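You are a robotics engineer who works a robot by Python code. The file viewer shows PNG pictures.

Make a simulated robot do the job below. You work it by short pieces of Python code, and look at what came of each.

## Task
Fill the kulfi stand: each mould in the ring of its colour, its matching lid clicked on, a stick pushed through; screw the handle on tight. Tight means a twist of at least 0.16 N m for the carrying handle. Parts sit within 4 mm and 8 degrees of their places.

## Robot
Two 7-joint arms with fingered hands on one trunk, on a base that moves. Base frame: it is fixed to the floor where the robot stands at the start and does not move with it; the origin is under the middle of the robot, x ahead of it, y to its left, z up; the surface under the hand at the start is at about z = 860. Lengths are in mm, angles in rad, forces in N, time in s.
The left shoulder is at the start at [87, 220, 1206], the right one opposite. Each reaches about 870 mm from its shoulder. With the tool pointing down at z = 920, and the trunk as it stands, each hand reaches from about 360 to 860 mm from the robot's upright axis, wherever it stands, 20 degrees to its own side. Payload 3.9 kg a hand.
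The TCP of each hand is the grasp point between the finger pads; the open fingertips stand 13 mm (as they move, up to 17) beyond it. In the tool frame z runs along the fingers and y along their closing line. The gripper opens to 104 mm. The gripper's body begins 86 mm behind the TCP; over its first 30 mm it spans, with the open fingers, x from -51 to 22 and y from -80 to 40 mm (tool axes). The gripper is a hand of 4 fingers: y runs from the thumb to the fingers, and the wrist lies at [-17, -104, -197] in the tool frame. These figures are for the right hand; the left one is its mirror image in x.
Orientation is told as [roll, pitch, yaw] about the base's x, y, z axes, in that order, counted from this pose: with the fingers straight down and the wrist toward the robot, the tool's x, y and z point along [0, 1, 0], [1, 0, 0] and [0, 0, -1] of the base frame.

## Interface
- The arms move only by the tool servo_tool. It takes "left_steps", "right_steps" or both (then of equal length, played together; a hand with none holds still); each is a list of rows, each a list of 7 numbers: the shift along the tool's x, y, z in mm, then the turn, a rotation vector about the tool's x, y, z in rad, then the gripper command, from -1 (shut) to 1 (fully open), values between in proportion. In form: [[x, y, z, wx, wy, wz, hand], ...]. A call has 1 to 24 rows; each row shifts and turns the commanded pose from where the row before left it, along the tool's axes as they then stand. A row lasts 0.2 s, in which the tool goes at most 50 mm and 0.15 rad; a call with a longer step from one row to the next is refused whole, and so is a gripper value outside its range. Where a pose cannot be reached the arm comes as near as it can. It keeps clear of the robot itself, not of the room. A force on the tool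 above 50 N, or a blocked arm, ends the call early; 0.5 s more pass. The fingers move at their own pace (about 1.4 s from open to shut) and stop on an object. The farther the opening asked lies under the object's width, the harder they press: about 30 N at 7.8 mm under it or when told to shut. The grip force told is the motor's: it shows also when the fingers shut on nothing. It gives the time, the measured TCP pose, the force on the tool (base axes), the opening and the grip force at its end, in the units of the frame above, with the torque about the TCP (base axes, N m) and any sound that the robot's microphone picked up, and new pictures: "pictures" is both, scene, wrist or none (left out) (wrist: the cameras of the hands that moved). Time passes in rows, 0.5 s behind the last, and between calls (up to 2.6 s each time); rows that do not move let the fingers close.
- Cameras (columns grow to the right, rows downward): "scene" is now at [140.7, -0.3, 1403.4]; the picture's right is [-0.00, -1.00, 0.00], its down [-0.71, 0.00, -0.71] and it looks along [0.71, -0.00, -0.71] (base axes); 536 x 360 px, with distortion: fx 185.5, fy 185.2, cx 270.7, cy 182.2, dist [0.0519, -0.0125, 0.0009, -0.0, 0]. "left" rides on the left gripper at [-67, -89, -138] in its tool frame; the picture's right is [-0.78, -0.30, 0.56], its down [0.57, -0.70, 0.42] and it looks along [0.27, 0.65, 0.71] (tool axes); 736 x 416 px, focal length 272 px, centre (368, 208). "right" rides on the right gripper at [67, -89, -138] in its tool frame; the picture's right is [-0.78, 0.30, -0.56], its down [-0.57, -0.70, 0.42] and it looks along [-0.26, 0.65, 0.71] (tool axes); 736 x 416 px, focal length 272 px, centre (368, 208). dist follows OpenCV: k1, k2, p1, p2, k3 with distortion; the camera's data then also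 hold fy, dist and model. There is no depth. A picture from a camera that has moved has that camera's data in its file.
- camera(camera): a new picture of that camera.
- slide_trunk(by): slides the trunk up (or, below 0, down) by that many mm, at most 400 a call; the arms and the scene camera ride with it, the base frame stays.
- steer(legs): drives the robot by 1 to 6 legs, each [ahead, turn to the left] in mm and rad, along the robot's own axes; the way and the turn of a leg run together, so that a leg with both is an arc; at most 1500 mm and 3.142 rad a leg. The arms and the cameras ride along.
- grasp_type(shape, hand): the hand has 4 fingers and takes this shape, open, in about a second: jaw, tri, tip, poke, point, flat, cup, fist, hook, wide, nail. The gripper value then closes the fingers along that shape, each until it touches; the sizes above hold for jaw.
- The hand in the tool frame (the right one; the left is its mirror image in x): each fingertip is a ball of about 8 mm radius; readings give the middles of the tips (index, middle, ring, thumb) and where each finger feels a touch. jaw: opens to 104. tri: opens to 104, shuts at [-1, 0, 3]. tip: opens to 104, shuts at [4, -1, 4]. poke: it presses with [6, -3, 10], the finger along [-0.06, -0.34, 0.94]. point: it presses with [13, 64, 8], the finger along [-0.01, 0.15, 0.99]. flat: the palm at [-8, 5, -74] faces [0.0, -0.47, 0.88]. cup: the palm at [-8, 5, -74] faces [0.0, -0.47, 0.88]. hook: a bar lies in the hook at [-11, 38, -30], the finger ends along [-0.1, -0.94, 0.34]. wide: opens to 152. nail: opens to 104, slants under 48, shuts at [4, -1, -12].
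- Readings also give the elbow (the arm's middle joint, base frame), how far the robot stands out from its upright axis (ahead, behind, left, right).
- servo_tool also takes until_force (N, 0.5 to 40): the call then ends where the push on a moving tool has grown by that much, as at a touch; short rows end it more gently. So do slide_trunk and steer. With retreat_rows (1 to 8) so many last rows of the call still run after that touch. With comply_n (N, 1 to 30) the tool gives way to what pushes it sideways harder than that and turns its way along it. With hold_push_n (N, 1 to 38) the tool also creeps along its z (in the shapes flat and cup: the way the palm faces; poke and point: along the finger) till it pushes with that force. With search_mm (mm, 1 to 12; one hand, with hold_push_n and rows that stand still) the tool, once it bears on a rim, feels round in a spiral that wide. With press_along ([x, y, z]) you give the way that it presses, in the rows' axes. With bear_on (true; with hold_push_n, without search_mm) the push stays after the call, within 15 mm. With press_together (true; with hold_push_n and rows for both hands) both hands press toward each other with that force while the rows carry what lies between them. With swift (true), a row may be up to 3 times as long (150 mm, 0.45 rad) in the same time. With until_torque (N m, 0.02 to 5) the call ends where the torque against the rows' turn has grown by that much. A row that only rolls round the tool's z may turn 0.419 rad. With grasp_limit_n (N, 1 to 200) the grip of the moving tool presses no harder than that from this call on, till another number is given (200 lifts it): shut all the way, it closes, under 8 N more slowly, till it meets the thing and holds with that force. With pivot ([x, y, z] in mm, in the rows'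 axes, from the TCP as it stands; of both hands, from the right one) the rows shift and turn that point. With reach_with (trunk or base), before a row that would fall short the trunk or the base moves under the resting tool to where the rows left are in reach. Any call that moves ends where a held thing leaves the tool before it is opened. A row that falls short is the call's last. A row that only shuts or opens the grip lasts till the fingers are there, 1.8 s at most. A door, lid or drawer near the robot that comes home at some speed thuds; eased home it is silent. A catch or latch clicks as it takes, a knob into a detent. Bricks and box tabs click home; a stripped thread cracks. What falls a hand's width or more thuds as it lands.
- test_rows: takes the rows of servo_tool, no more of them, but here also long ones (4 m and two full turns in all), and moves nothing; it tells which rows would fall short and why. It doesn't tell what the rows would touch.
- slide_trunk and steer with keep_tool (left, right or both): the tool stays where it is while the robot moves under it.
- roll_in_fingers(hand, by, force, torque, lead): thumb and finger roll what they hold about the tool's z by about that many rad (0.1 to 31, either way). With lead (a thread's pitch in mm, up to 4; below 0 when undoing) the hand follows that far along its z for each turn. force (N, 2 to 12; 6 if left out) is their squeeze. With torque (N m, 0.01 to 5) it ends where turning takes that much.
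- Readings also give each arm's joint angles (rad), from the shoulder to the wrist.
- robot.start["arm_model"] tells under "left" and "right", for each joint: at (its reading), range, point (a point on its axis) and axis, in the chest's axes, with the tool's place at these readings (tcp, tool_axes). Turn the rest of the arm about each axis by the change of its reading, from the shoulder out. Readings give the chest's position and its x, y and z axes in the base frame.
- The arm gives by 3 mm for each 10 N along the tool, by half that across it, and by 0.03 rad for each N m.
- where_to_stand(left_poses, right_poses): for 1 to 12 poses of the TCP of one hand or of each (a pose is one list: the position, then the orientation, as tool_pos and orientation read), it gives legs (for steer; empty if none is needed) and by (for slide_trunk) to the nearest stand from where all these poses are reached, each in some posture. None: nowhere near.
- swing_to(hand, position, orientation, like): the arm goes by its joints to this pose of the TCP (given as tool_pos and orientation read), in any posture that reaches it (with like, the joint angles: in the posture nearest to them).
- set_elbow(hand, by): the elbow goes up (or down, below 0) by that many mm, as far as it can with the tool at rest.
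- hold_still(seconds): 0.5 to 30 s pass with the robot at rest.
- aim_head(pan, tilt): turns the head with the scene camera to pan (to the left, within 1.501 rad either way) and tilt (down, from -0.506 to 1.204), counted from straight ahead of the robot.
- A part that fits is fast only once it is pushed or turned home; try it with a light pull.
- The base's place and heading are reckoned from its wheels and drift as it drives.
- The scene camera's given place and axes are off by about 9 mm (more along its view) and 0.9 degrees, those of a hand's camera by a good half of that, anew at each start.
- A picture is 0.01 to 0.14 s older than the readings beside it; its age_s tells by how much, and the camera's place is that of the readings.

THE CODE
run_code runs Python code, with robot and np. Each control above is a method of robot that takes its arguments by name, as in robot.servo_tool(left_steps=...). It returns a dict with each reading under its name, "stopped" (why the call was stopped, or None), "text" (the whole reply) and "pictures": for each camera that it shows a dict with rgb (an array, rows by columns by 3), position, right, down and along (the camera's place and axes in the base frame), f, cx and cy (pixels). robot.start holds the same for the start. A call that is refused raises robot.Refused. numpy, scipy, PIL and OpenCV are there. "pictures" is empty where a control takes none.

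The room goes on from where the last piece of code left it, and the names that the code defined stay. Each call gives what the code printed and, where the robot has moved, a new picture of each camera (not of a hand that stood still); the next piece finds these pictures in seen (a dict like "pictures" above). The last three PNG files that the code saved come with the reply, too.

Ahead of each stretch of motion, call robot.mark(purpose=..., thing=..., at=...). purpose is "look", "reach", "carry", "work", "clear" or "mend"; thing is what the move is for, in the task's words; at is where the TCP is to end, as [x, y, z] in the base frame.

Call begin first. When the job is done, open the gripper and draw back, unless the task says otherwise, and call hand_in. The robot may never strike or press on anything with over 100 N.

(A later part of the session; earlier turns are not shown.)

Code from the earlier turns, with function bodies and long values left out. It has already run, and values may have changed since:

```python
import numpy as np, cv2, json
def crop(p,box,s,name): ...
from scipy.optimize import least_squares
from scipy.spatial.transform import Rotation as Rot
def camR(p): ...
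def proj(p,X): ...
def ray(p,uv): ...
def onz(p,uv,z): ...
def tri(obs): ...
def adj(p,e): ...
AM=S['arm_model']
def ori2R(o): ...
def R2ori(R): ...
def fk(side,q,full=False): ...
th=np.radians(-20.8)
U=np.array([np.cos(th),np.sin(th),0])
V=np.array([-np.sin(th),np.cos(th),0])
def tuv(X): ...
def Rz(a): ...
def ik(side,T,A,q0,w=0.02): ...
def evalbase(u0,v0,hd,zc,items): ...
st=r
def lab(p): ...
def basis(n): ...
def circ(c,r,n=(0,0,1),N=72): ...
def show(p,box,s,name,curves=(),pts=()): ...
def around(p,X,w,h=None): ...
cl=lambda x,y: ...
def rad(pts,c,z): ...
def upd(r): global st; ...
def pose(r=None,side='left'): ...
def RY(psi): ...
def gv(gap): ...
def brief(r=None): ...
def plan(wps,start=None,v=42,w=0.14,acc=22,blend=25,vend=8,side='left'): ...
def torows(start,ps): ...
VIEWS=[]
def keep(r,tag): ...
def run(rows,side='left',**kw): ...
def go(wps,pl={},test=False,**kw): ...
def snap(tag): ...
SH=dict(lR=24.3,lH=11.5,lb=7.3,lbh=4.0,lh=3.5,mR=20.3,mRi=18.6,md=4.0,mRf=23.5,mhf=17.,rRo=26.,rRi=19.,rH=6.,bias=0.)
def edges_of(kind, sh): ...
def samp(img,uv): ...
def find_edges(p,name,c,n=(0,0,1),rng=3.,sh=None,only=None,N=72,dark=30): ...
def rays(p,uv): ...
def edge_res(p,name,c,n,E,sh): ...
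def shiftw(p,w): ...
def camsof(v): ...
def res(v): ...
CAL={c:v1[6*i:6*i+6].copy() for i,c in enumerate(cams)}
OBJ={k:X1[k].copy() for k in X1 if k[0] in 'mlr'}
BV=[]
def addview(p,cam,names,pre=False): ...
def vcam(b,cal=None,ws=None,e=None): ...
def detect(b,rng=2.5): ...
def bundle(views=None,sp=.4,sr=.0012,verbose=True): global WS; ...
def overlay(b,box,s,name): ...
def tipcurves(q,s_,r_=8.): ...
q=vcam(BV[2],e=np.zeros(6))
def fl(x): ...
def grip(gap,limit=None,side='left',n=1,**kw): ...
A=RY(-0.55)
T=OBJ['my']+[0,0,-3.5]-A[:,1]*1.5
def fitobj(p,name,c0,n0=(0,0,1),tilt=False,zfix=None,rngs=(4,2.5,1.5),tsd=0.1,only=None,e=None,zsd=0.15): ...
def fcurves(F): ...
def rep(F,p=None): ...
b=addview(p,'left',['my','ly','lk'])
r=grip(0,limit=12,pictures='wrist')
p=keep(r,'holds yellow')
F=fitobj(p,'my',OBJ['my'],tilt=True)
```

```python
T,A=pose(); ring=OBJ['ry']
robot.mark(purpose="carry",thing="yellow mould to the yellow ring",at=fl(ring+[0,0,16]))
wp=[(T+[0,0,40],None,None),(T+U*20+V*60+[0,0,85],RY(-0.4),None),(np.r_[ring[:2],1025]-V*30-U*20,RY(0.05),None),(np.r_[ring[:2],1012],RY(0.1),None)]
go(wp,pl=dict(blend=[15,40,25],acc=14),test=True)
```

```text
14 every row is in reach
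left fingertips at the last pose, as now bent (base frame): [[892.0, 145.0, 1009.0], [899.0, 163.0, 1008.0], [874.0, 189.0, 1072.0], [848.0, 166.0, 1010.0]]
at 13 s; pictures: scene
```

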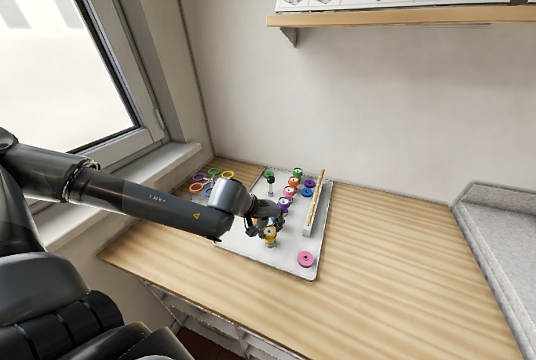

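```python
r=go(wp,pl=dict(blend=[15,40,25],acc=14),pictures='wrist'); brief(); p=keep(r,'yellow over ring')
T,A=pose(); F=fitobj(p,'my',T+A@[1,-2,-6],tilt=True); rep(F,p)
show(F['q'],(250,120,530,416),4,'a.png',fcurves(F)+[circ(OBJ[k],SH['rRo'])[0] for k in OBJ if k[0]=='r'],[F['E'][:,1:3]])
```

```text
t 16.0 stop None | pos [ 873.5  157.6 1013.5] rp [0.002, -0.005] psi 0.105 | F [0.3, -0.2, -0.3] T [-0.02, -0.03, -0.01] | gap 31.7 grip 8.6
   tips [[-9.4, 22.1, 3.9], [10.7, 23.1, 3.1], [29.7, -4.8, -64.0], [-1.9, -26.4, 3.0]] q [-0.93, 2.236, 0.445, 1.454, 1.892, -0.492, 0.483] elb [ 323.  428. 1329.] chest 1196.9
    left_touch : [[-6.7, 17.0, 4.5], [7.2, 21.5, 11.8], None, [-1.1, -19.7, 2.7]]
    left joints allow a turn about the tool's z of : [0.0, -1.222]
my c [ 870.45  159.24 1020.88] tilt [2.87 2.27] sd [2.   0.35 2.81] [0.84 1.21] n 37 med 0.07 in tool [ 0.82 -3.33 -7.4 ]
at 16 s; pictures: scene, left, a.png
```

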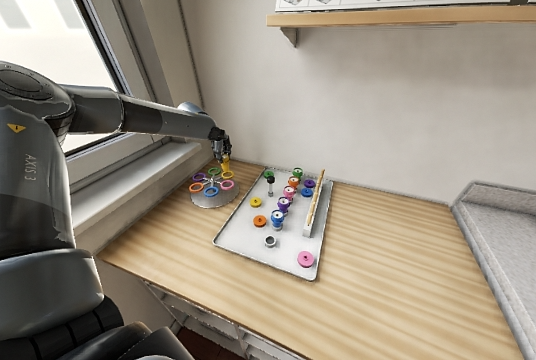

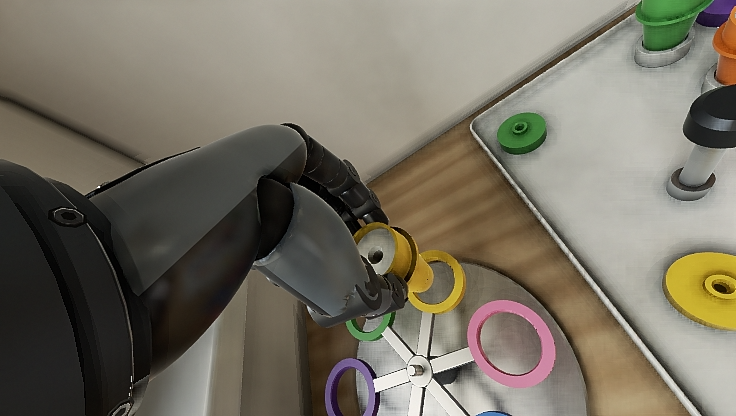

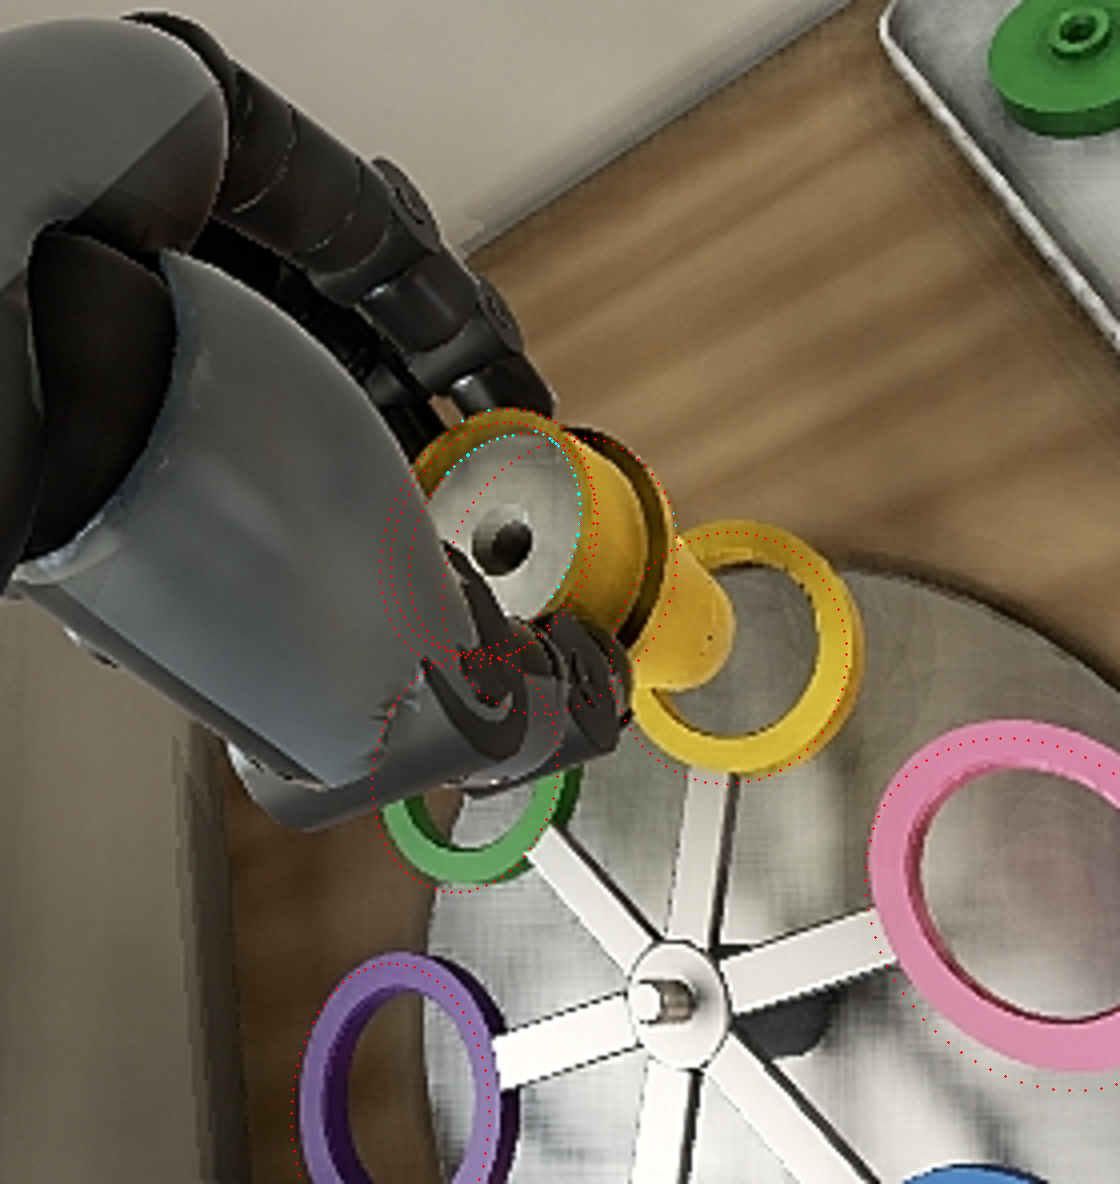

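```python
def align(b,rngs=(6,4,2.5),names=None):
    for rng in rngs:
        detect(b,rng)
        def f(e):
            q=vcam(b,e=e); rr=np.concatenate([edge_res(q,k,OBJ[k],(0,0,1),E,SH) for k,E in b['E'].items()])/.5
            return np.r_[np.sign(rr)*np.sqrt(np.log1p(rr**2))*.5,e/np.r_[[2]*3,[.006]*3]]
        b['e']=least_squares(f,b['e'],x_scale=[1,1,1,.003,.003,.003]).x
    detect(b,2)
    print('align',b['e'][:3],(b['e'][3:]*1000).round(1),{k:len(E) for k,E in b['E'].items()})
b=addview(p,'left',['ry','rk','rp','rg','lg','ly']); align(b)
bundle(verbose=False)
for b_ in BV: detect(b_,1.5)
bundle()
overlay(b,(300,90,736,416),3,'a.png')
```

```text
align [-0.16  1.64 -1.49] [-0.4  2.4 -8.5] {'ry': 90, 'rk': 122, 'rp': 29, 'rg': 39, 'lg': 50, 'ly': 37}
cal [-8.16  5.83  3.76] [ 0.37 -0.17  0.14] sd [1.74 1.4  1.99] [0.08 0.08 0.1 ] ws [-0.99 -2.93] 0.24213617148213168
{'lR': 23.9, 'lH': 12.04, 'mR': 20.35, 'mRi': 17.86, 'md': 4.88, 'mRf': 23.03, 'mhf': 19.83, 'rRo': 26.97, 'rRi': 19.96, 'rH': 8.18, 'bias': 0.04}
lb [ 818.39 -191.31  876.67] sd [1.82 1.44 2.58]
lg [947.05 -24.14 876.6 ] sd [1.63 1.5  2.58]
lk [ 511.84 -142.41  876.76] sd [1.55 1.19 2.57]
lo [657.67   4.7  876.55] sd [1.33 1.11 2.58]
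lp [ 880.86 -213.17  876.51] sd [1.94 1.54 2.58]
ly [756.02  27.17 876.54] sd [1.35 1.2  2.57]
mb [636.58 -58.55 933.53] sd [1.41 1.14 2.55]
mg [ 899.58 -156.2   933.5 ] sd [1.81 1.51 2.56]
mk [ 768.13 -107.45  933.46] sd [1.57 1.3  2.55]
mo [ 833.83 -131.98  933.39] sd [1.68 1.4  2.55]
mp [702.43 -83.04 933.56] sd [1.48 1.21 2.55]
my [570.92 -34.22 933.49] sd [1.34 1.08 2.55]
rb [762.92 201.07 926.14] sd [1.11 1.12 2.58]
rg [901.4  222.34 926.09] sd [1.23 1.35 2.58]
rk [806.67 146.2  925.94] sd [1.21 1.19 2.57]
ro [788.21 266.17 926.06] sd [1.07 1.16 2.58]
rp [857.07 276.25 926.11] sd [1.13 1.29 2.58]
ry [875.81 156.82 926.11] sd [1.26 1.3  2.57]
None [ 0.11  0.13 -0.02] [-1.1 -0.9 -0.5] {'lb': (47, 0.1), 'lg': (70, 0.14), 'lo': (68, 0.14), 'lp': (43, 0.1), 'ly': (69, 0.21), 'mb': (129, 0.16), 'mg': (116, 0.12), 'mk': (124, 0.15), 'mo': (122, 0.14), 'mp': (127, 0.16), 'my': (124, 0.12), 'rb': (136, 0.15), 'rg': (136, 0.09), 'rk': (138, 0.14), 'ro': (139, 0.16), 'rp': (63, 0.28), 'ry': (140, 0.14)}
None [ 0.05 -0.08  0.08] [-0.1 -0.  -0.2] {'lb': (52, 0.13), 'lg': (42, 0.2), 'lk': (43, 0.05), 'lo': (48, 0.11), 'lp': (48, 0.11), 'ly': (48, 0.1), 'mb': (110, 0.12), 'mg': (72, 0.12), 'mk': (97, 0.13), 'mo': (111, 0.19), 'mp': (121, 0.1), 'my': (116, 0.14), 'rb': (62, 0.15), 'rk': (91, 0.09), 'ry': (138, 0.12)}
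after drive [-0.15  0.21  0.35] [0.7 1.3 0.7] {'mg': (118, 0.21), 'mo': (123, 0.23), 'mk': (123, 0.16), 'mp': (127, 0.14), 'mb': (121, 0.16), 'lp': (70, 0.15), 'lb': (66, 0.1), 'ly': (49, 0.12), 'lo': (35, 0.12), 'lk': (52, 0.15), 'ry': (123, 0.21)}
over yellow [-0.1  -0.51  0.04] [-0.5 -0.2  2. ] {'my': (108, 0.1), 'mb': (54, 0.14), 'ly': (45, 0.07), 'lk': (64, 0.15), 'ry': (85, 0.08), 'rk': (61, 0.1)}
at yellow [0.3  0.17 0.01] [1.4 0.2 0.6] {'my': (62, 0.2), 'ly': (66, 0.11), 'lk': (60, 0.14)}
yellow over ring [-0.27  0.07 -0.33] [-0.2 -0.4 -2.7] {'ry': (90, 0.18), 'rk': (122, 0.12), 'rp': (26, 0.25), 'rg': (40, 0.24), 'lg': (50, 0.06), 'ly': (34, 0.26)}
at 16 s; pictures: a.png
```

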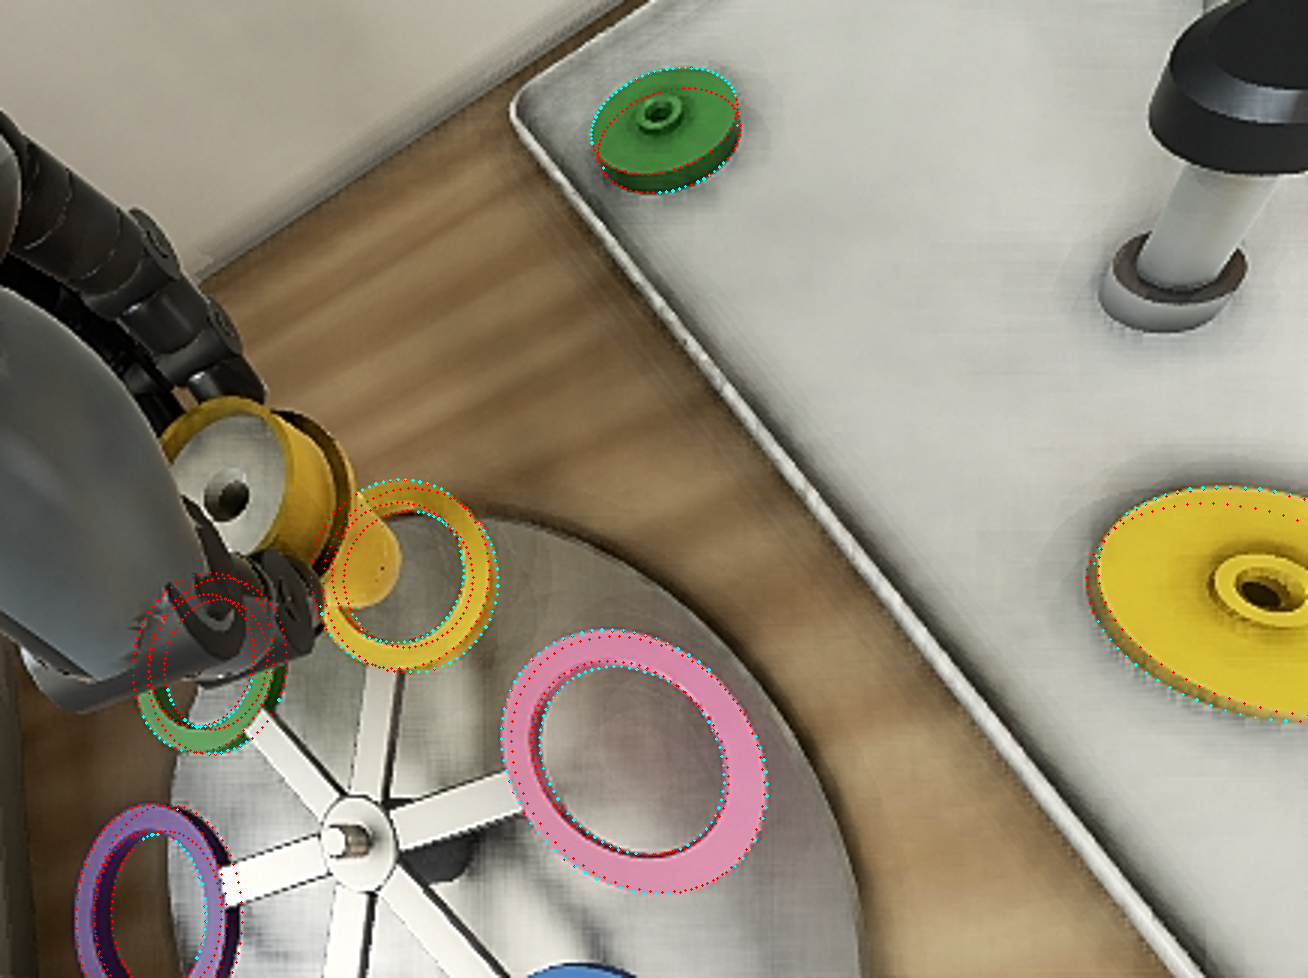

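```python
T,A=pose(); F=fitobj(p,'my',T+A@[1,-2,-6],tilt=True,zfix=T[2]+5,zsd=1); rep(F,p)
show(F['q'],(330,200,480,330),8,'a.png',fcurves(F)+[circ(F['c']-F['n']*69,13.5,F['n'])[0]],[F['E'][:,1:3]])
A=RY(0.1); T=np.r_[OBJ['ry'][:2],0]+A[:,1]*1.0; zf=OBJ['ry'][2]+SH['mhf']-3.5
r=go([(T+[0,0,1000],A,None),(T+[0,0,zf+9],None,None)],pl=dict(v=18,acc=10,vend=5,blend=6)); brief()
r=go([(T+[0,0,zf-6],A,None)],pl=dict(v=2.5,vend=2.5),until_force=3,pictures='wrist'); brief(); p=keep(r,'yellow in ring')
show(p,(300,150,480,350),6,'b.png')
```

```text
my c [ 873.41  160.94 1018.68] tilt [1.7  2.77] sd [0.69 0.16 0.95] [0.49 0.93] n 37 med 0.07 in tool [ 3.21 -0.91 -5.17]
t 18.0 stop None | pos [876.1 156.7 951.6] rp [-0.001, 0.006] psi 0.094 | F [-1.7, -1.4, 0.5] T [-0.05, -0.01, -0.02] | gap 31.2 grip 10.4
   tips [[-9.4, 22.1, 3.9], [11.0, 22.3, 4.3], [29.7, -4.8, -64.0], [-0.3, -26.4, 3.0]] q [-1.176, 2.337, 0.511, 1.377, 1.99, -0.337, 0.45] elb [ 353.  409. 1314.] chest 1196.8
    left_touch : [[-5.9, 16.9, 3.7], [7.8, 17.3, 3.8], None, [-0.1, -19.6, 2.9]]
    left joints allow a turn about the tool's z of : [0.0, 0.0]
STOPPED stopped in row 5 (left hand): the force on the tool changed by as much as was asked; the commanded pose now lies on the row's line, as far along as the tool got
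t 19.5 stop stopped in row 5 (left hand): the force on the tool changed by as much as was asked; the commanded pose now lies on the row's line, as far along as the tool got | pos [876.5 156.7 945.2] rp [0.0, -0.002] psi 0.098 | F [-0.9, -2.6, 1.0] T [-0.06, -0.03, -0.02] | gap 31.1 grip 12.6
   tips [[-9.4, 22.1, 3.9], [11.0, 22.3, 4.3], [29.7, -4.8, -64.0], [-2.1, -26.0, 2.8]] q [-1.161, 2.37, 0.452, 1.377, 2.039, -0.293, 0.443] elb [ 355.  402. 1317.] chest 1196.5
    left_touch : [[-5.9, 17.6, 3.3], [7.7, 17.0, 2.8], None, [-0.5, -20.2, 2.9]]
    left joints allow a turn about the tool's z of : [0.0, 0.0]
    stopped in row 5 (left hand) : the force on the tool changed by as much as was asked; the commanded pose now lies on the row's line, as far along as the tool got
at 20 s; pictures: scene, left, a.png, b.png
```

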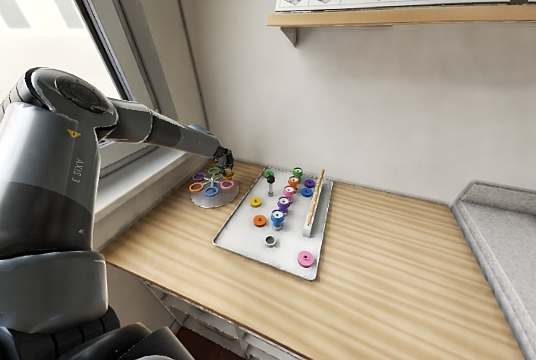

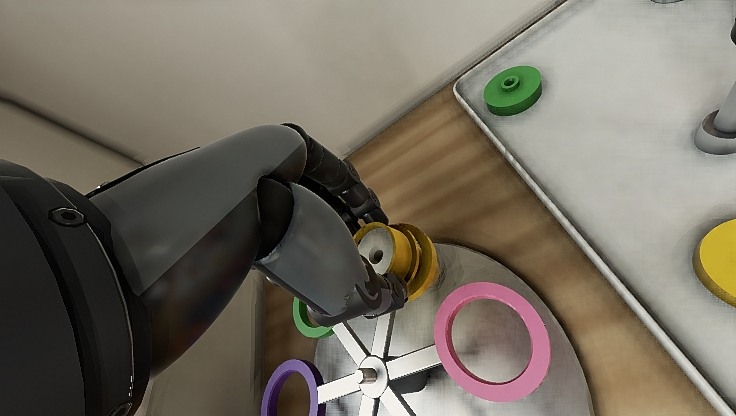

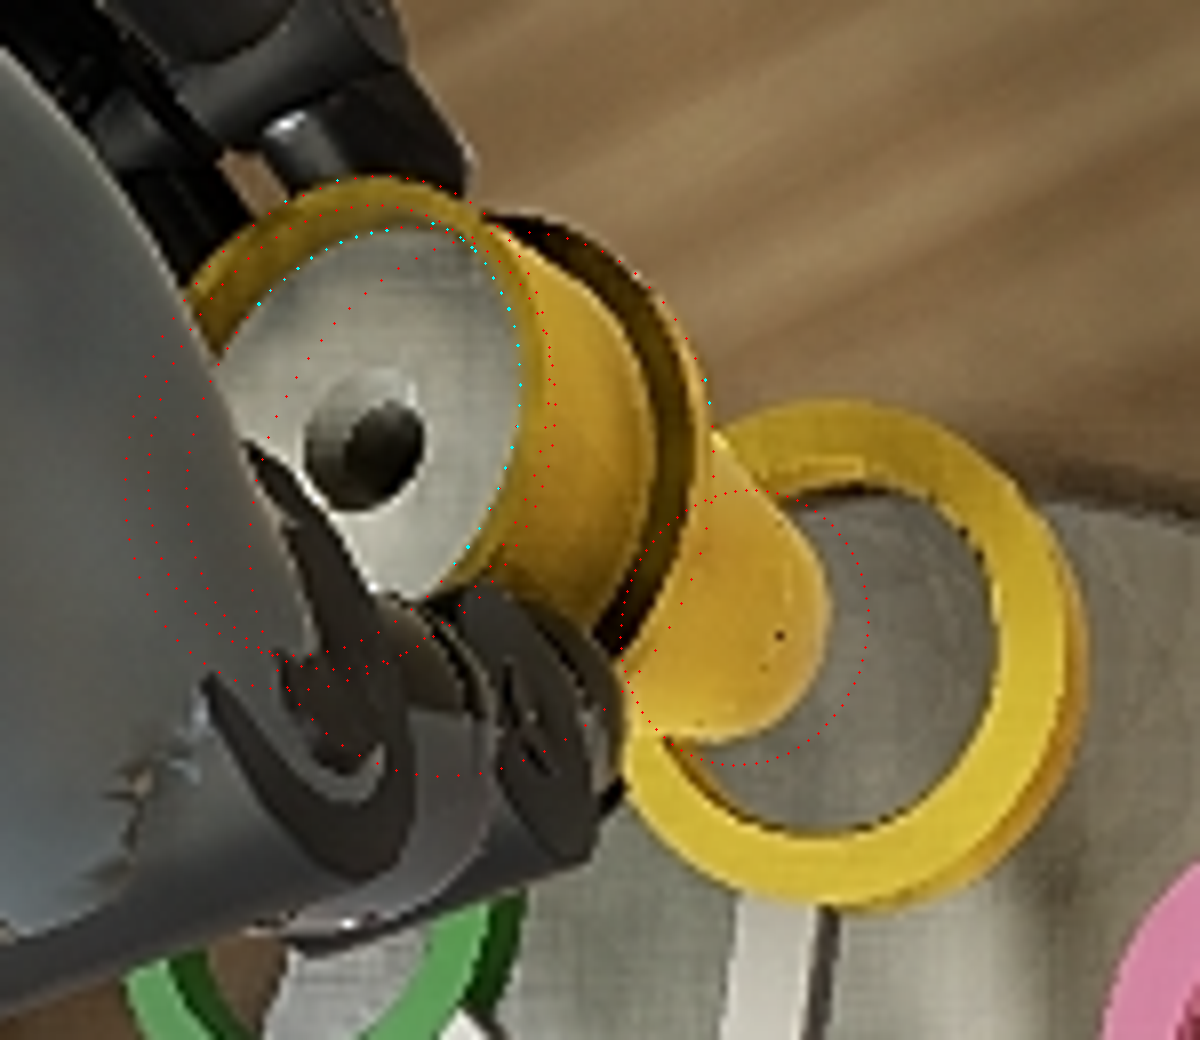

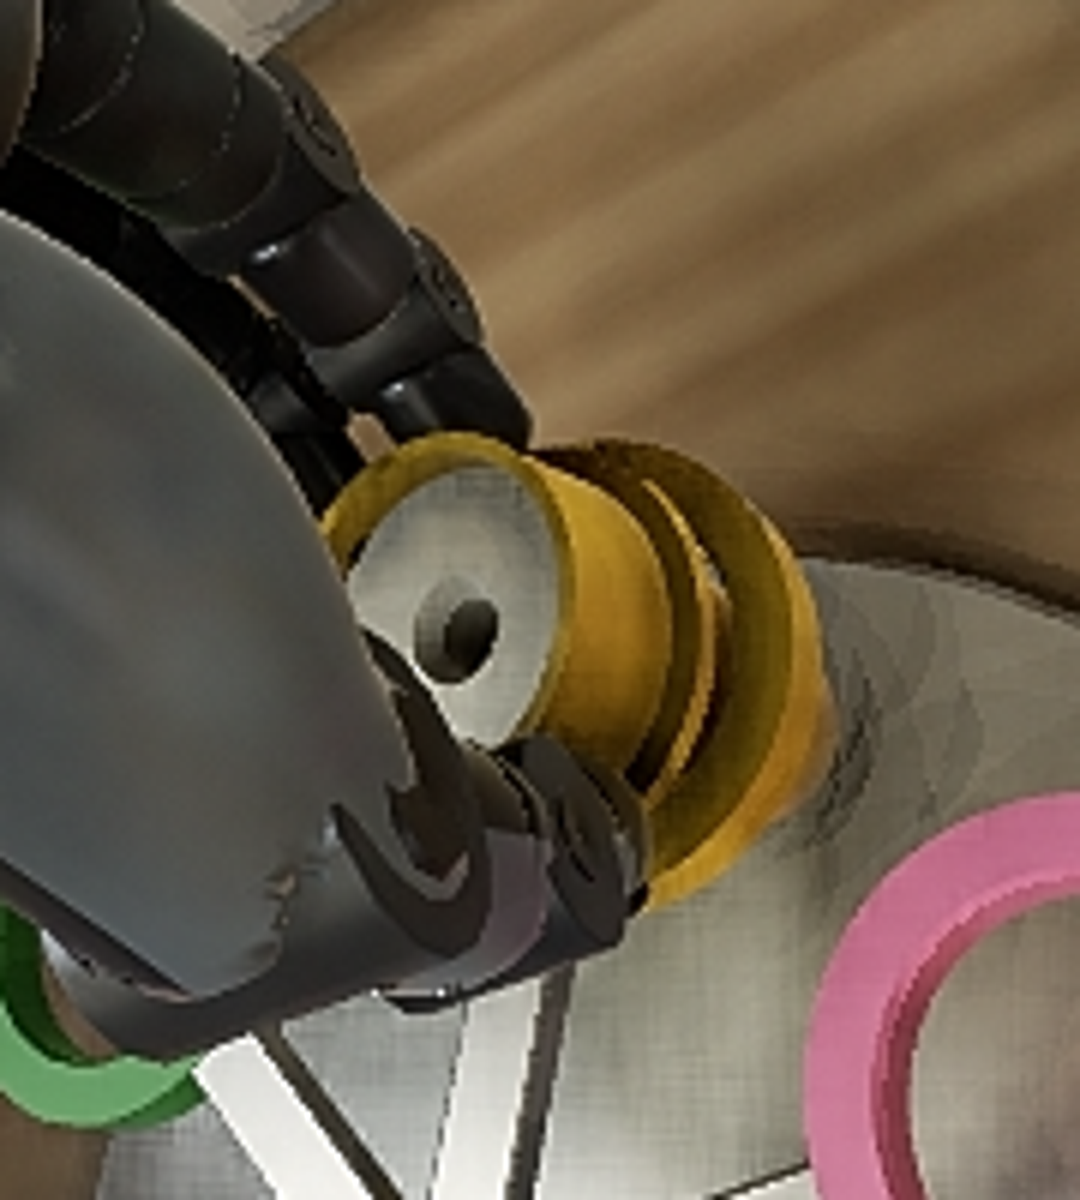

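```python
T,A=pose()
r=go([(T+[-0.7,-2,-2],None,None),(T+[-0.7,-2,-7],None,None)],pl=dict(v=2,vend=2,blend=1),until_force=5); brief()
robot.mark(purpose="clear",thing="yellow mould",at=fl(T+[0,0,45]))
r=grip(52); brief()
T,A=pose(); r=go([(T+[0,0,50],None,None)],pl=dict(v=25,acc=14,vend=14),pictures='wrist'); brief(); p=keep(r,'yellow set')
show(p,(300,180,560,416),5,'b.png')
```

```text
t 20.7 stop None | pos [875.  154.8 941.2] rp [0.008, -0.002] psi 0.098 | F [-0.7, -2.8, 5.2] T [0.04, 0.0, -0.02] | gap 31.4 grip 12.8
   tips [[-9.4, 22.1, 3.9], [11.0, 21.6, 2.6], [29.7, -4.8, -64.0], [-2.1, -26.0, 2.8]] q [-1.154, 2.416, 0.401, 1.372, 2.1, -0.258, 0.424] elb [ 362.  398. 1317.] chest 1197.1
    left_touch : [[-6.1, 16.8, 4.0], [8.3, 16.5, 6.3], None, [-0.3, -19.9, 3.4]]
    left joints allow a turn about the tool's z of : [0.0, 0.0]
t 23.4 stop None | pos [877.1 155.5 941.5] rp [0.008, -0.002] psi 0.098 | F [-0.1, -0.3, 0.2] T [-0.01, -0.01, 0.03] | gap 51.8 grip 0.1
   tips [[-9.6, 32.8, 2.5], [11.3, 34.3, 4.1], [30.2, -7.1, -54.2], [0.4, -35.8, 3.8]] q [-1.15, 2.419, 0.396, 1.372, 2.1, -0.257, 0.429] elb [ 366.  395. 1318.] chest 1197.3
    left_mean force : [-0.51, -0.66, 0.69]
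    right_mean force : [0.0, -0.1, 0.07]
    left joints allow a turn about the tool's z of : [0.0, 0.0]
t 24.7 stop None | pos [876.1 154.9 986.9] rp [0.004, 0.004] psi 0.098 | F [-0.8, -0.2, -0.1] T [0.01, 0.0, 0.0] | gap 51.8 grip 0.0
   tips [[-9.6, 32.8, 2.5], [11.3, 34.3, 4.1], [30.2, -7.1, -54.2], [0.4, -35.8, 3.8]] q [-0.986, 2.347, 0.368, 1.41, 2.068, -0.387, 0.407] elb [ 345.  406. 1332.] chest 1197.3
    left joints allow a turn about the tool's z of : [0.175, -1.047]
at 25 s; pictures: scene, left, b.png
```

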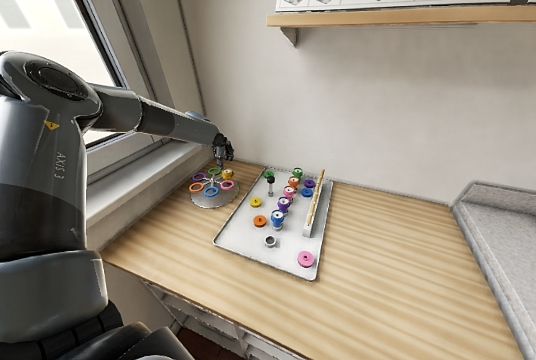

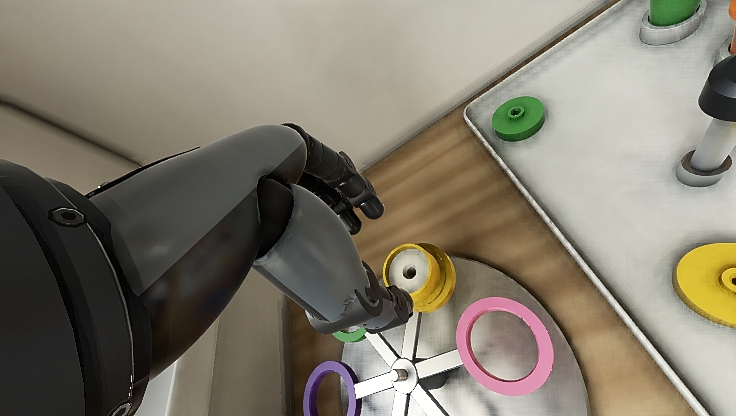

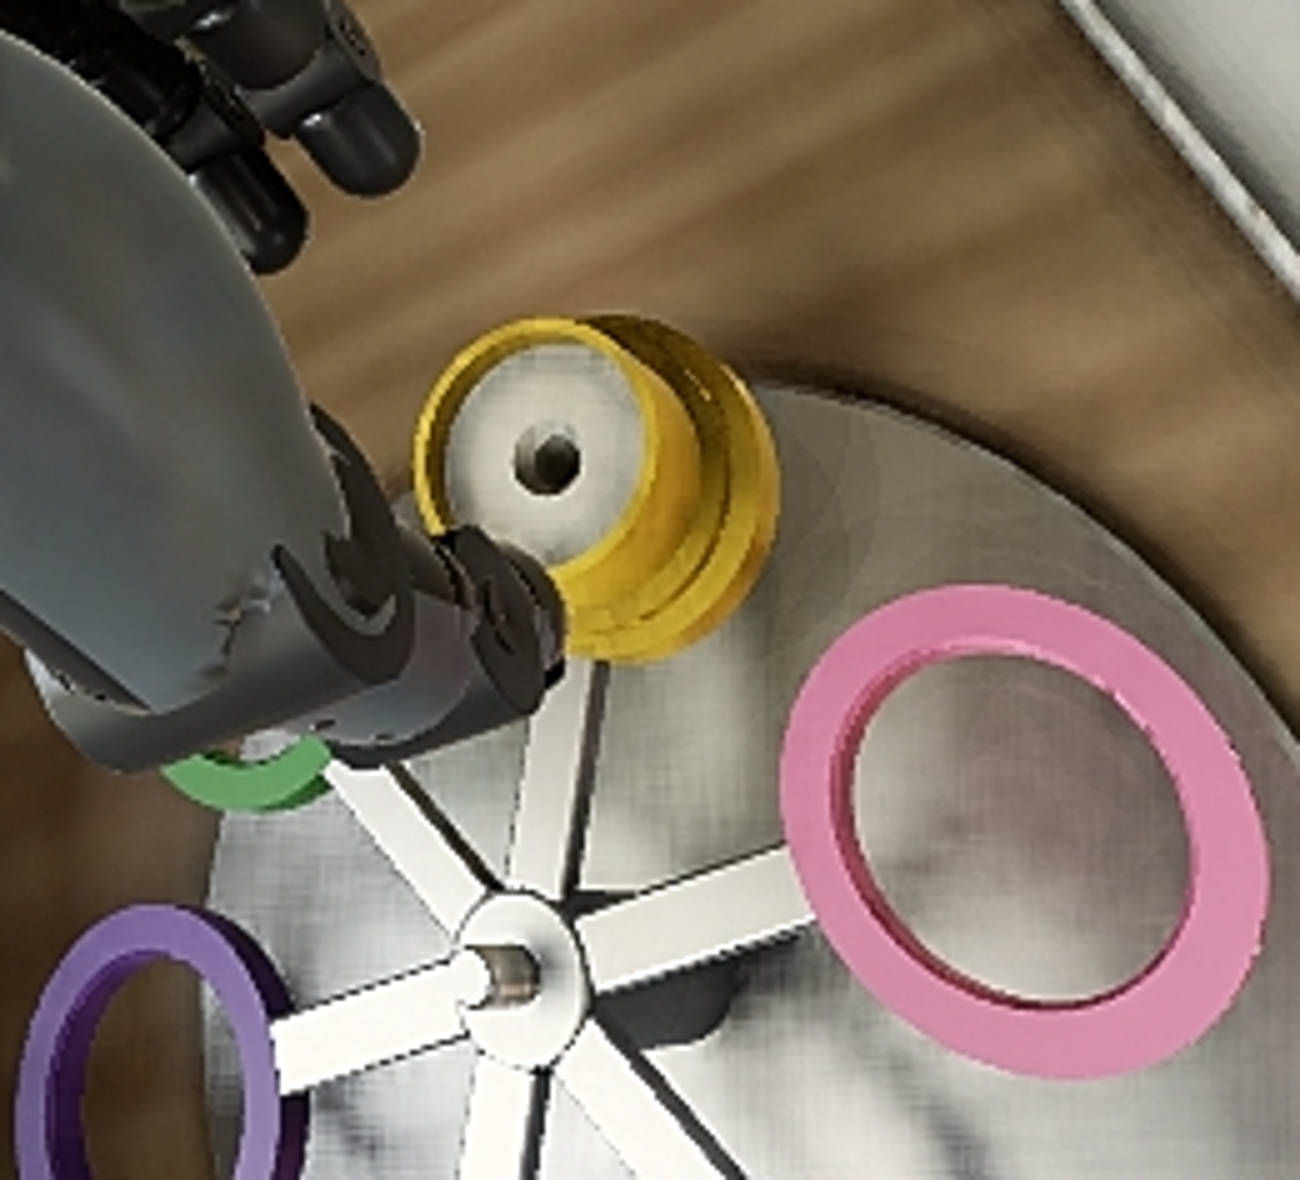

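```python
b=addview(p,'left',['rk','rp','rg','lg','ly']); align(b,(3,2))
robot.mark(purpose="reach",thing="blue mould",at=fl(OBJ['mb']))
r=upd(robot.set_elbow(hand='left',by=-140)); brief()
def grasp_pose_m(k,psi):
    A=RY(psi); return OBJ[k]+[0,0,-0.8]+A[:,1]*0.5-A[:,0]*0.5,A
Tg,A=grasp_pose_m('mb',-0.3)
T,_=pose()
wp=[(T+[0,0,20]-V*60-U*25,None,None),(Tg+[0,0,62]+V*15,A,gv(54)),(Tg+[0,0,30],A,None)]
go(wp+[(Tg,A,None)],test=True)
```

```text
align [-0.56  0.92 -0.03] [2.3 2.4 0.2] {'rk': 124, 'rp': 14, 'rg': 26, 'lg': 49, 'ly': 28}
t 25.7 stop None | pos [876.5 156.3 987.7] rp [0.004, 0.004] psi 0.1 | F [-0.2, -0.4, 0.1] T [-0.02, 0.01, 0.0] | gap 51.8 grip 0.0
   tips [[-9.6, 32.8, 2.5], [11.3, 34.3, 4.1], [30.2, -7.1, -54.2], [0.4, -35.8, 3.8]] q [-1.08, 2.258, 0.541, 1.417, 1.885, -0.45, 0.487] elb [ 334.  424. 1319.] chest 1196.8
    left hand out of reach, approached as far as the arm can : row 1
11 every row is in reach
left fingertips at the last pose, as now bent (base frame): [[656.0, -88.0, 928.0], [670.0, -72.0, 928.0], [649.0, -31.0, 986.0], [609.0, -38.0, 929.0]]
at 26 s; pictures: scene
```

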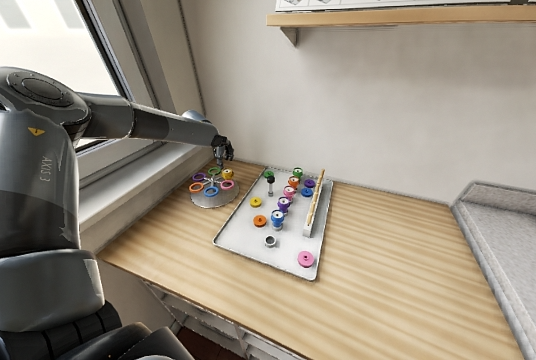

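```python
def chest(r=None):
    r=r or st; return np.array(r['chest position']),np.array(r['chest axes']).T
def tochest(T,A,dz=0):
    c,M=chest(); return M.T@(T-c-[0,0,dz]),M.T@A
def fkw(q,full=False,dz=0):
    c,M=chest(); c=c+[0,0,dz]; o=fk('left',q,True)
    return (M@o[0]+c,M@o[1],o[2]@M.T+c) if full else (M@o[0]+c,M@o[1])
lo_,hi_=np.array(AM['left']['range']).T
def manifold(T,A,dz=0,q1s=np.arange(-1.1,2.0,.3),seed=0):
    t_,a_=tochest(T,A,dz); rs=np.random.RandomState(seed); out=[]
    for q1 in q1s:
        found=[]
        for _ in range(8):
            x0=rs.uniform([.2,-2,.5,-.5,-1.8,-.5],[2.4,1,2.3,2.2,-.2,2])
            def f(x):
                t,a=fk('left',np.r_[q1,x]); return np.r_[t-t_,200*Rot.from_matrix(a@a_.T).as_rotvec()]
            s=least_squares(f,x0,bounds=(lo_[1:],hi_[1:]),max_nfev=40)
            if s.cost<.5 and s.x[4]<0 and not any(np.abs(s.x-g).max()<.05 for g in found): found.append(s.x)
        for x in found:
            q=np.r_[q1,x]; out.append(q); print(q,'elb',tuv(fkw(q,True,dz)[2][3]).round())
    return out
print(fkw(np.array(st['left_joint angles']))[0],st['left_tool_pos'])
print('ring y'); _=manifold(OBJ['ry']+[0,0,16],RY(0.1))
print('ring o'); _=manifold(OBJ['ro']+[0,0,16],RY(0.1))
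print('mb'); _=manifold(OBJ['mb']+[0,0,60],RY(-0.2))
```

```text
[876.24 155.88 988.04] [876.5, 156.3, 987.7]
ring y
[-1.1   2.55  0.24  1.3   2.65 -0.25  0.03] elb [ 381.  363. 1329.]
[ 0.4   1.6  -0.65  1.53  1.28 -0.73  0.59] elb [ 311.  478. 1205.]
[ 0.7   1.69 -1.06  1.55  1.35 -0.62  0.64] elb [ 319.  473. 1236.]
[ 0.7   0.34  0.83  1.35 -0.02 -1.47 -0.38] elb [ 408.  257. 1014.]
[ 1.    1.72 -1.42  1.56  1.39 -0.56  0.66] elb [ 324.  467. 1255.]
[ 1.    0.22  1.23  1.28 -0.39 -1.41 -0.66] elb [ 448.  199. 1066.]
[ 1.3   0.23  1.63  1.22 -0.74 -1.26 -0.88] elb [ 474.  173. 1138.]
[ 1.3   1.72 -1.78  1.56  1.42 -0.5   0.68] elb [ 330.  461. 1270.]
[ 1.6   1.69 -2.14  1.56  1.46 -0.43  0.7 ] elb [ 337.  452. 1287.]
[ 1.6   0.36  2.07  1.17 -1.13 -1.02 -1.06] elb [ 485.  180. 1225.]
[ 1.9   1.6  -2.54  1.54  1.56 -0.33  0.71] elb [ 351.  436. 1310.]
ring o
[-1.1   1.67  0.66  1.75  1.4  -0.55  0.49] elb [ 205.  503. 1256.]
[-0.8   1.53  0.5   1.76  1.31 -0.7   0.44] elb [ 193.  510. 1211.]
[-0.5   1.26  0.46  1.77  1.13 -0.97  0.32] elb [ 186.  502. 1129.]
[-0.2   2.22 -0.58  1.79  1.99 -0.15  0.33] elb [ 272.  444. 1353.]
[-0.2   0.91  0.54  1.77  0.88 -1.29  0.11] elb [ 212.  455. 1031.]
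[ 0.1   0.6   0.71  1.74  0.57 -1.54 -0.15] elb [271. 379. 972.]
[ 0.1   2.15 -0.83  1.82  1.74 -0.21  0.48] elb [ 255.  461. 1338.]
[ 0.4   2.11 -1.09  1.84  1.63 -0.26  0.51] elb [ 245.  471. 1326.]
[ 0.4   0.39  0.93  1.69  0.24 -1.67 -0.45] elb [339. 304. 968.]
[ 0.7   2.09 -1.35  1.85  1.57 -0.31  0.52] elb [ 238.  477. 1317.]
[ 0.7   0.27  1.18  1.63 -0.09 -1.68 -0.74] elb [ 399.  247. 1003.]
[ 1.    2.09 -1.62  1.85  1.51 -0.35  0.52] elb [ 232.  482. 1307.]
[ 1.    0.25  1.46  1.58 -0.4  -1.61 -1.  ] elb [ 447.  210. 1063.]
[ 1.3   0.31  1.75  1.52 -0.7  -1.46 -1.23] elb [ 477.  196. 1142.]
[ 1.3   2.1  -1.89  1.84  1.47 -0.39  0.51] elb [ 226.  486. 1297.]
[ 1.6   2.12 -2.15  1.83  1.42 -0.44  0.49] elb [ 219.  490. 1285.]
[ 1.6   0.47  2.05  1.47 -1.02 -1.24 -1.43] elb [ 486.  209. 1234.]
[ 1.9   2.17 -2.39  1.82  1.37 -0.51  0.46] elb [ 211.  493. 1267.]
[ 1.9   0.73  2.35  1.43 -1.39 -0.93 -1.56] elb [ 462.  257. 1324.]
mb
[-1.1   2.05  0.86  2.31  0.96 -0.79  1.31] elb [ 296.  457. 1306.]
[-0.8   2.09  0.55  2.32  0.97 -0.74  1.35] elb [ 297.  451. 1320.]
[-0.5   2.21  0.22  2.34  0.97 -0.63  1.44] elb [ 298.  431. 1352.]
[ 0.4   1.72 -0.57  2.4   0.93 -1.    1.18] elb [ 299.  481. 1239.]
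[ 0.7   1.79 -0.91  2.42  0.92 -0.93  1.23] elb [ 301.  476. 1264.]
[ 1.    1.82 -1.24  2.43  0.91 -0.89  1.26] elb [ 301.  473. 1277.]
[ 1.3   1.83 -1.56  2.44  0.88 -0.87  1.28] elb [ 302.  470. 1286.]
[ 1.6   1.83 -1.89  2.43  0.86 -0.85  1.3 ] elb [ 303.  467. 1294.]
[ 1.9   1.82 -2.21  2.42  0.84 -0.82  1.32] elb [ 303.  464. 1304.]
at 26 s; pictures: none, as the robot has not moved
```

```python
def ikw(T,A,q0,dz=0,w=.02):
    t_,a_=tochest(T,A,dz); return ik('left',t_,a_,np.array(q0,float),w)
qn=np.array(st['left_joint angles'])
def simswing(q0,q1):
    for s in np.linspace(0,1,9):
        T,A,pts=fkw(q0+(q1-q0)*s,True); print(round(s,2),tuv(T).round(),R2ori(A).round(2),'elb',tuv(pts[3]).round())
Th=OBJ['mb']+[0,0,85]
for like in [[0.3,1.2,-0.5,2.3,0.6,-1.3,1.0],[0.0,1.0,0.,2.3,0.4,-1.5,0.7]]:
    q,e=ikw(Th,RY(-0.3),like); print(q,e); simswing(qn,q)
```

```text
[ 0.14  1.27 -0.1   2.37  0.93 -1.34  0.8 ] 0.00025322223407306036
0.0 [764. 457. 988.] [ 0.    0.   -0.26] elb [ 335.  423. 1319.]
0.12 [729. 467. 989.] [ 0.02  0.06 -0.25] elb [ 307.  446. 1316.]
0.25 [698. 462. 982.] [ 0.02  0.12 -0.26] elb [ 283.  466. 1303.]
0.38 [674. 441. 972.] [ 0.02  0.16 -0.28] elb [ 264.  482. 1281.]
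0.5 [656. 406. 962.] [ 0.01  0.18 -0.33] elb [ 253.  494. 1251.]
0.62 [645. 358. 959.] [-0.    0.19 -0.4 ] elb [ 251.  499. 1217.]
0.75 [637. 301. 966.] [-0.01  0.16 -0.48] elb [ 258.  498. 1181.]
0.88 [629. 237. 986.] [-0.01  0.09 -0.57] elb [ 274.  488. 1146.]
1.0 [ 616.  171. 1019.] [ 0.   -0.   -0.66] elb [ 298.  471. 1115.]
[ 0.17  0.92 -0.04  2.35  0.76 -1.59  0.62] 0.00013422072854634928
0.0 [764. 457. 988.] [ 0.    0.   -0.26] elb [ 335.  423. 1319.]
0.12 [720. 483. 988.] [ 0.03  0.07 -0.24] elb [ 299.  453. 1311.]
0.25 [681. 487. 975.] [ 0.04  0.14 -0.24] elb [ 268.  478. 1288.]
0.38 [653. 470. 957.] [ 0.03  0.19 -0.27] elb [ 245.  496. 1252.]
0.5 [636. 432. 942.] [ 0.02  0.23 -0.33] elb [ 234.  504. 1207.]
0.62 [628. 378. 936.] [ 0.    0.22 -0.4 ] elb [ 235.  501. 1157.]
0.75 [627. 312. 946.] [-0.01  0.19 -0.49] elb [ 248.  487. 1108.]
0.88 [625. 241. 974.] [-0.01  0.11 -0.58] elb [ 272.  460. 1064.]
1.0 [ 616.  171. 1019.] [ 0.   -0.   -0.66] elb [ 303.  422. 1030.]
at 26 s; pictures: none, as the robot has not moved
```

```python
def W(u,v,z): return U*u+V*v+np.array([0,0,z])
r=go([(W(745,445,1025),None,None),(W(650,400,1060),RY(0.0),gv(54))],pl=dict(vend=20)); brief()
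qn=np.array(st['left_joint angles'])
Th=OBJ['mb']+[0,0,75]
q,e=ikw(Th,RY(-0.3),[0.2,1.15,-0.3,2.3,0.7,-1.35,0.9]); print(q,e); simswing(qn,q)
```

```text
t 27.1 stop None | pos [ 749.5  142.5 1060. ] rp [0.002, -0.009] psi -0.002 | F [-0.1, 0.1, 0.0] T [0.0, 0.0, -0.04] | gap 52.9 grip 0.0
   tips [[-10.1, 34.0, 4.5], [10.6, 35.6, 3.6], [30.2, -7.1, -54.2], [0.4, -35.8, 3.8]] q [-0.63, 1.522, 0.686, 2.047, 1.271, -1.086, 0.599] elb [ 210.  509. 1207.] chest 1199.1
    left joints allow a turn about the tool's z of : [2.094, -2.618]
[ 0.13  1.2  -0.11  2.36  0.87 -1.37  0.77] 0.00012318561448162316
0.0 [ 650.  400. 1061.] [ 0.   -0.01 -0.36] elb [ 207.  509. 1209.]
0.12 [ 646.  383. 1046.] [ 0.    0.01 -0.38] elb [ 211.  509. 1193.]
0.25 [ 642.  362. 1033.] [-0.    0.02 -0.4 ] elb [ 218.  507. 1176.]
0.38 [ 639.  337. 1022.] [-0.01  0.03 -0.43] elb [ 226.  504. 1160.]
0.5 [ 636.  309. 1013.] [-0.01  0.04 -0.46] elb [ 236.  499. 1145.]
0.62 [ 633.  277. 1007.] [-0.01  0.04 -0.5 ] elb [ 249.  493. 1130.]
0.75 [ 629.  243. 1005.] [-0.01  0.03 -0.55] elb [ 263.  485. 1117.]
0.88 [ 623.  208. 1005.] [-0.01  0.02 -0.61] elb [ 279.  476. 1106.]
1.0 [ 616.  171. 1009.] [ 0.   -0.   -0.66] elb [ 295.  465. 1096.]
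at 27 s; pictures: scene, left
```

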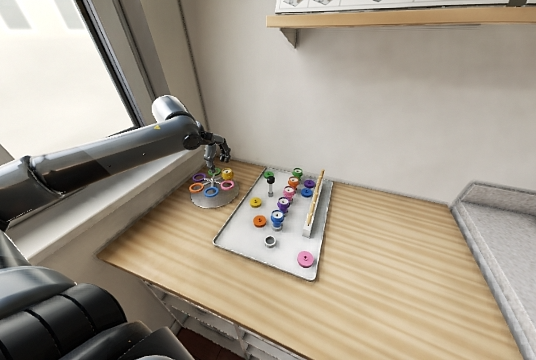

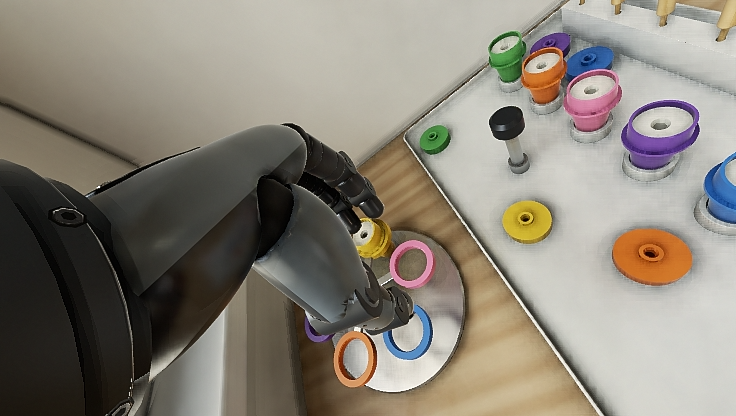

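```python
p=keep({**st,'pictures':{'left':seen['left']}},'between')
b=addview(p,'left',['rk','rb','ro','lg','ly','lo','lb','mg','mo','mk','mp','mb']); align(b,(5,3,2))
r=upd(robot.swing_to(hand='left',position=fl(Th),orientation=[0,0,float(th-0.3)],like=[float(x) for x in q])); brief()
p=snap('over blue')
b=addview(p,'left',['mb','mp','lk','ly','lo','rk','rb']); align(b,(5,3,2))
bundle(verbose=False)
for b_ in BV: detect(b_,1.5)
bundle()
overlay(b,(130,100,620,416),3,'a.png')
```

```text
align [ 0.98  0.3  -1.68] [0.3 3.7 0.1] {'rk': 130, 'rb': 90, 'ro': 111, 'lg': 65, 'ly': 70, 'lo': 67, 'lb': 36, 'mg': 121, 'mo': 107, 'mk': 121, 'mp': 123, 'mb': 28}
t 29.1 stop None | pos [ 635.1  -59.4 1009.3] rp [-0.001, 0.003] psi -0.3 | F [-0.3, 0.1, 0.3] T [-0.03, 0.0, 0.0] | gap 52.9 grip 0.1
   tips [[-10.1, 34.0, 4.5], [10.6, 35.6, 3.6], [30.2, -7.1, -54.2], [0.4, -35.8, 3.8]] q [0.134, 1.196, -0.112, 2.36, 0.876, -1.382, 0.766] elb [ 297.  463. 1094.] chest 1198.0
align [-0.85  0.91 -0.4 ] [-0.1  1.3  0.9] {'mb': 136, 'mp': 121, 'lk': 61, 'ly': 20, 'lo': 35, 'rk': 92}
cal [-8.97  6.51  3.99] [ 0.38 -0.19  0.12] sd [1.68 1.33 1.93] [0.07 0.07 0.09] ws [ 0.13 -2.73] 0.19009769033958812
{'lR': 23.94, 'lH': 12.09, 'mR': 20.26, 'mRi': 17.89, 'md': 5.07, 'mRf': 23.05, 'mhf': 19.93, 'rRo': 26.94, 'rRi': 19.93, 'rH': 8.14, 'bias': 0.04}
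lb [ 818.59 -190.9   876.71] sd [1.58 1.32 2.54]
lg [946.97 -24.01 876.58] sd [1.43 1.37 2.55]
lk [ 512.38 -141.76  876.73] sd [1.34 1.05 2.54]
lo [658.24   5.24 876.57] sd [1.16 1.   2.54]
lp [ 880.96 -212.69  876.53] sd [1.69 1.42 2.55]
ly [756.32  27.58 876.6 ] sd [1.19 1.09 2.54]
mb [637.18 -58.06 933.53] sd [1.24 1.02 2.52]
mg [ 899.73 -155.78  933.56] sd [1.58 1.39 2.53]
mk [ 768.62 -107.02  933.53] sd [1.39 1.19 2.53]
mo [ 834.17 -131.52  933.42] sd [1.48 1.29 2.53]
mp [702.96 -82.59 933.56] sd [1.31 1.1  2.52]
my [571.54 -33.65 933.56] sd [1.18 0.96 2.52]
rb [763.53 201.36 926.11] sd [0.98 1.02 2.54]
rg [901.83 222.44 926.05] sd [1.09 1.23 2.54]
rk [807.07 146.55 925.94] sd [1.07 1.08 2.53]
ro [788.99 266.38 925.99] sd [0.94 1.04 2.55]
rp [857.53 276.33 926.08] sd [1.01 1.16 2.55]
ry [876.16 157.04 926.09] sd [1.12 1.19 2.54]
None [0.16 0.15 0.04] [-0.8 -1.5 -0.4] {'lb': (47, 0.08), 'lg': (70, 0.13), 'lo': (68, 0.17), 'lp': (43, 0.11), 'ly': (69, 0.18), 'mb': (129, 0.17), 'mg': (115, 0.11), 'mk': (124, 0.15), 'mo': (122, 0.15), 'mp': (127, 0.16), 'my': (125, 0.13), 'rb': (136, 0.14), 'rg': (136, 0.09), 'rk': (139, 0.13), 'ro': (138, 0.15), 'rp': (63, 0.31), 'ry': (140, 0.15)}
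None [ 0.04 -0.09  0.08] [-0.1  0.  -0.2] {'lb': (50, 0.16), 'lg': (40, 0.23), 'lk': (43, 0.09), 'lo': (48, 0.16), 'lp': (48, 0.14), 'ly': (48, 0.1), 'mb': (111, 0.12), 'mg': (72, 0.14), 'mk': (97, 0.14), 'mo': (111, 0.21), 'mp': (121, 0.1), 'my': (116, 0.14), 'rb': (62, 0.13), 'rk': (94, 0.09), 'ry': (138, 0.11)}
after drive [-0.04  0.01  0.6 ] [0.3 0.9 0.6] {'mg': (118, 0.19), 'mo': (123, 0.23), 'mk': (122, 0.18), 'mp': (127, 0.13), 'mb': (121, 0.14), 'lp': (70, 0.14), 'lb': (67, 0.12), 'ly': (49, 0.17), 'lo': (35, 0.15), 'lk': (52, 0.15), 'ry': (122, 0.21)}
over yellow [-0.   -0.62  0.03] [-0.7 -0.6  2. ] {'my': (107, 0.09), 'mb': (54, 0.18), 'ly': (45, 0.06), 'lk': (64, 0.13), 'ry': (85, 0.1), 'rk': (61, 0.1)}
at yellow [0.39 0.06 0.01] [ 1.1 -0.1  0.6] {'my': (61, 0.19), 'ly': (66, 0.09), 'lk': (60, 0.13)}
yellow over ring [ 0.   -0.35 -0.06] [-1.3 -1.5 -3.3] {'ry': (91, 0.18), 'rk': (121, 0.13), 'rp': (26, 0.19), 'rg': (41, 0.22), 'lg': (50, 0.09), 'ly': (34, 0.15)}
yellow set [-0.3   0.45  0.26] [ 1.3  1.1 -0.4] {'rk': (124, 0.14), 'rp': (13, 0.22), 'rg': (26, 0.2), 'lg': (49, 0.07), 'ly': (27, 0.12)}
between [ 0.39  0.01 -0.68] [-0.4  0.7  0.5] {'rk': (128, 0.13), 'rb': (90, 0.41), 'ro': (110, 0.41), 'lg': (65, 0.14), 'ly': (69, 0.1), 'lo': (68, 0.11), 'lb': (34, 0.06), 'mg': (120, 0.11), 'mo': (106, 0.12), 'mk': (120, 0.13), 'mp': (124, 0.08), 'mb': (27, 0.14)}
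over blue [-0.71  0.37 -0.15] [0.7 0.9 0.4] {'mb': (135, 0.19), 'mp': (121, 0.17), 'lk': (61, 0.13), 'ly': (20, 0.12), 'lo': (35, 0.12), 'rk': (92, 0.11)}
at 29 s; pictures: scene, left, a.png
```

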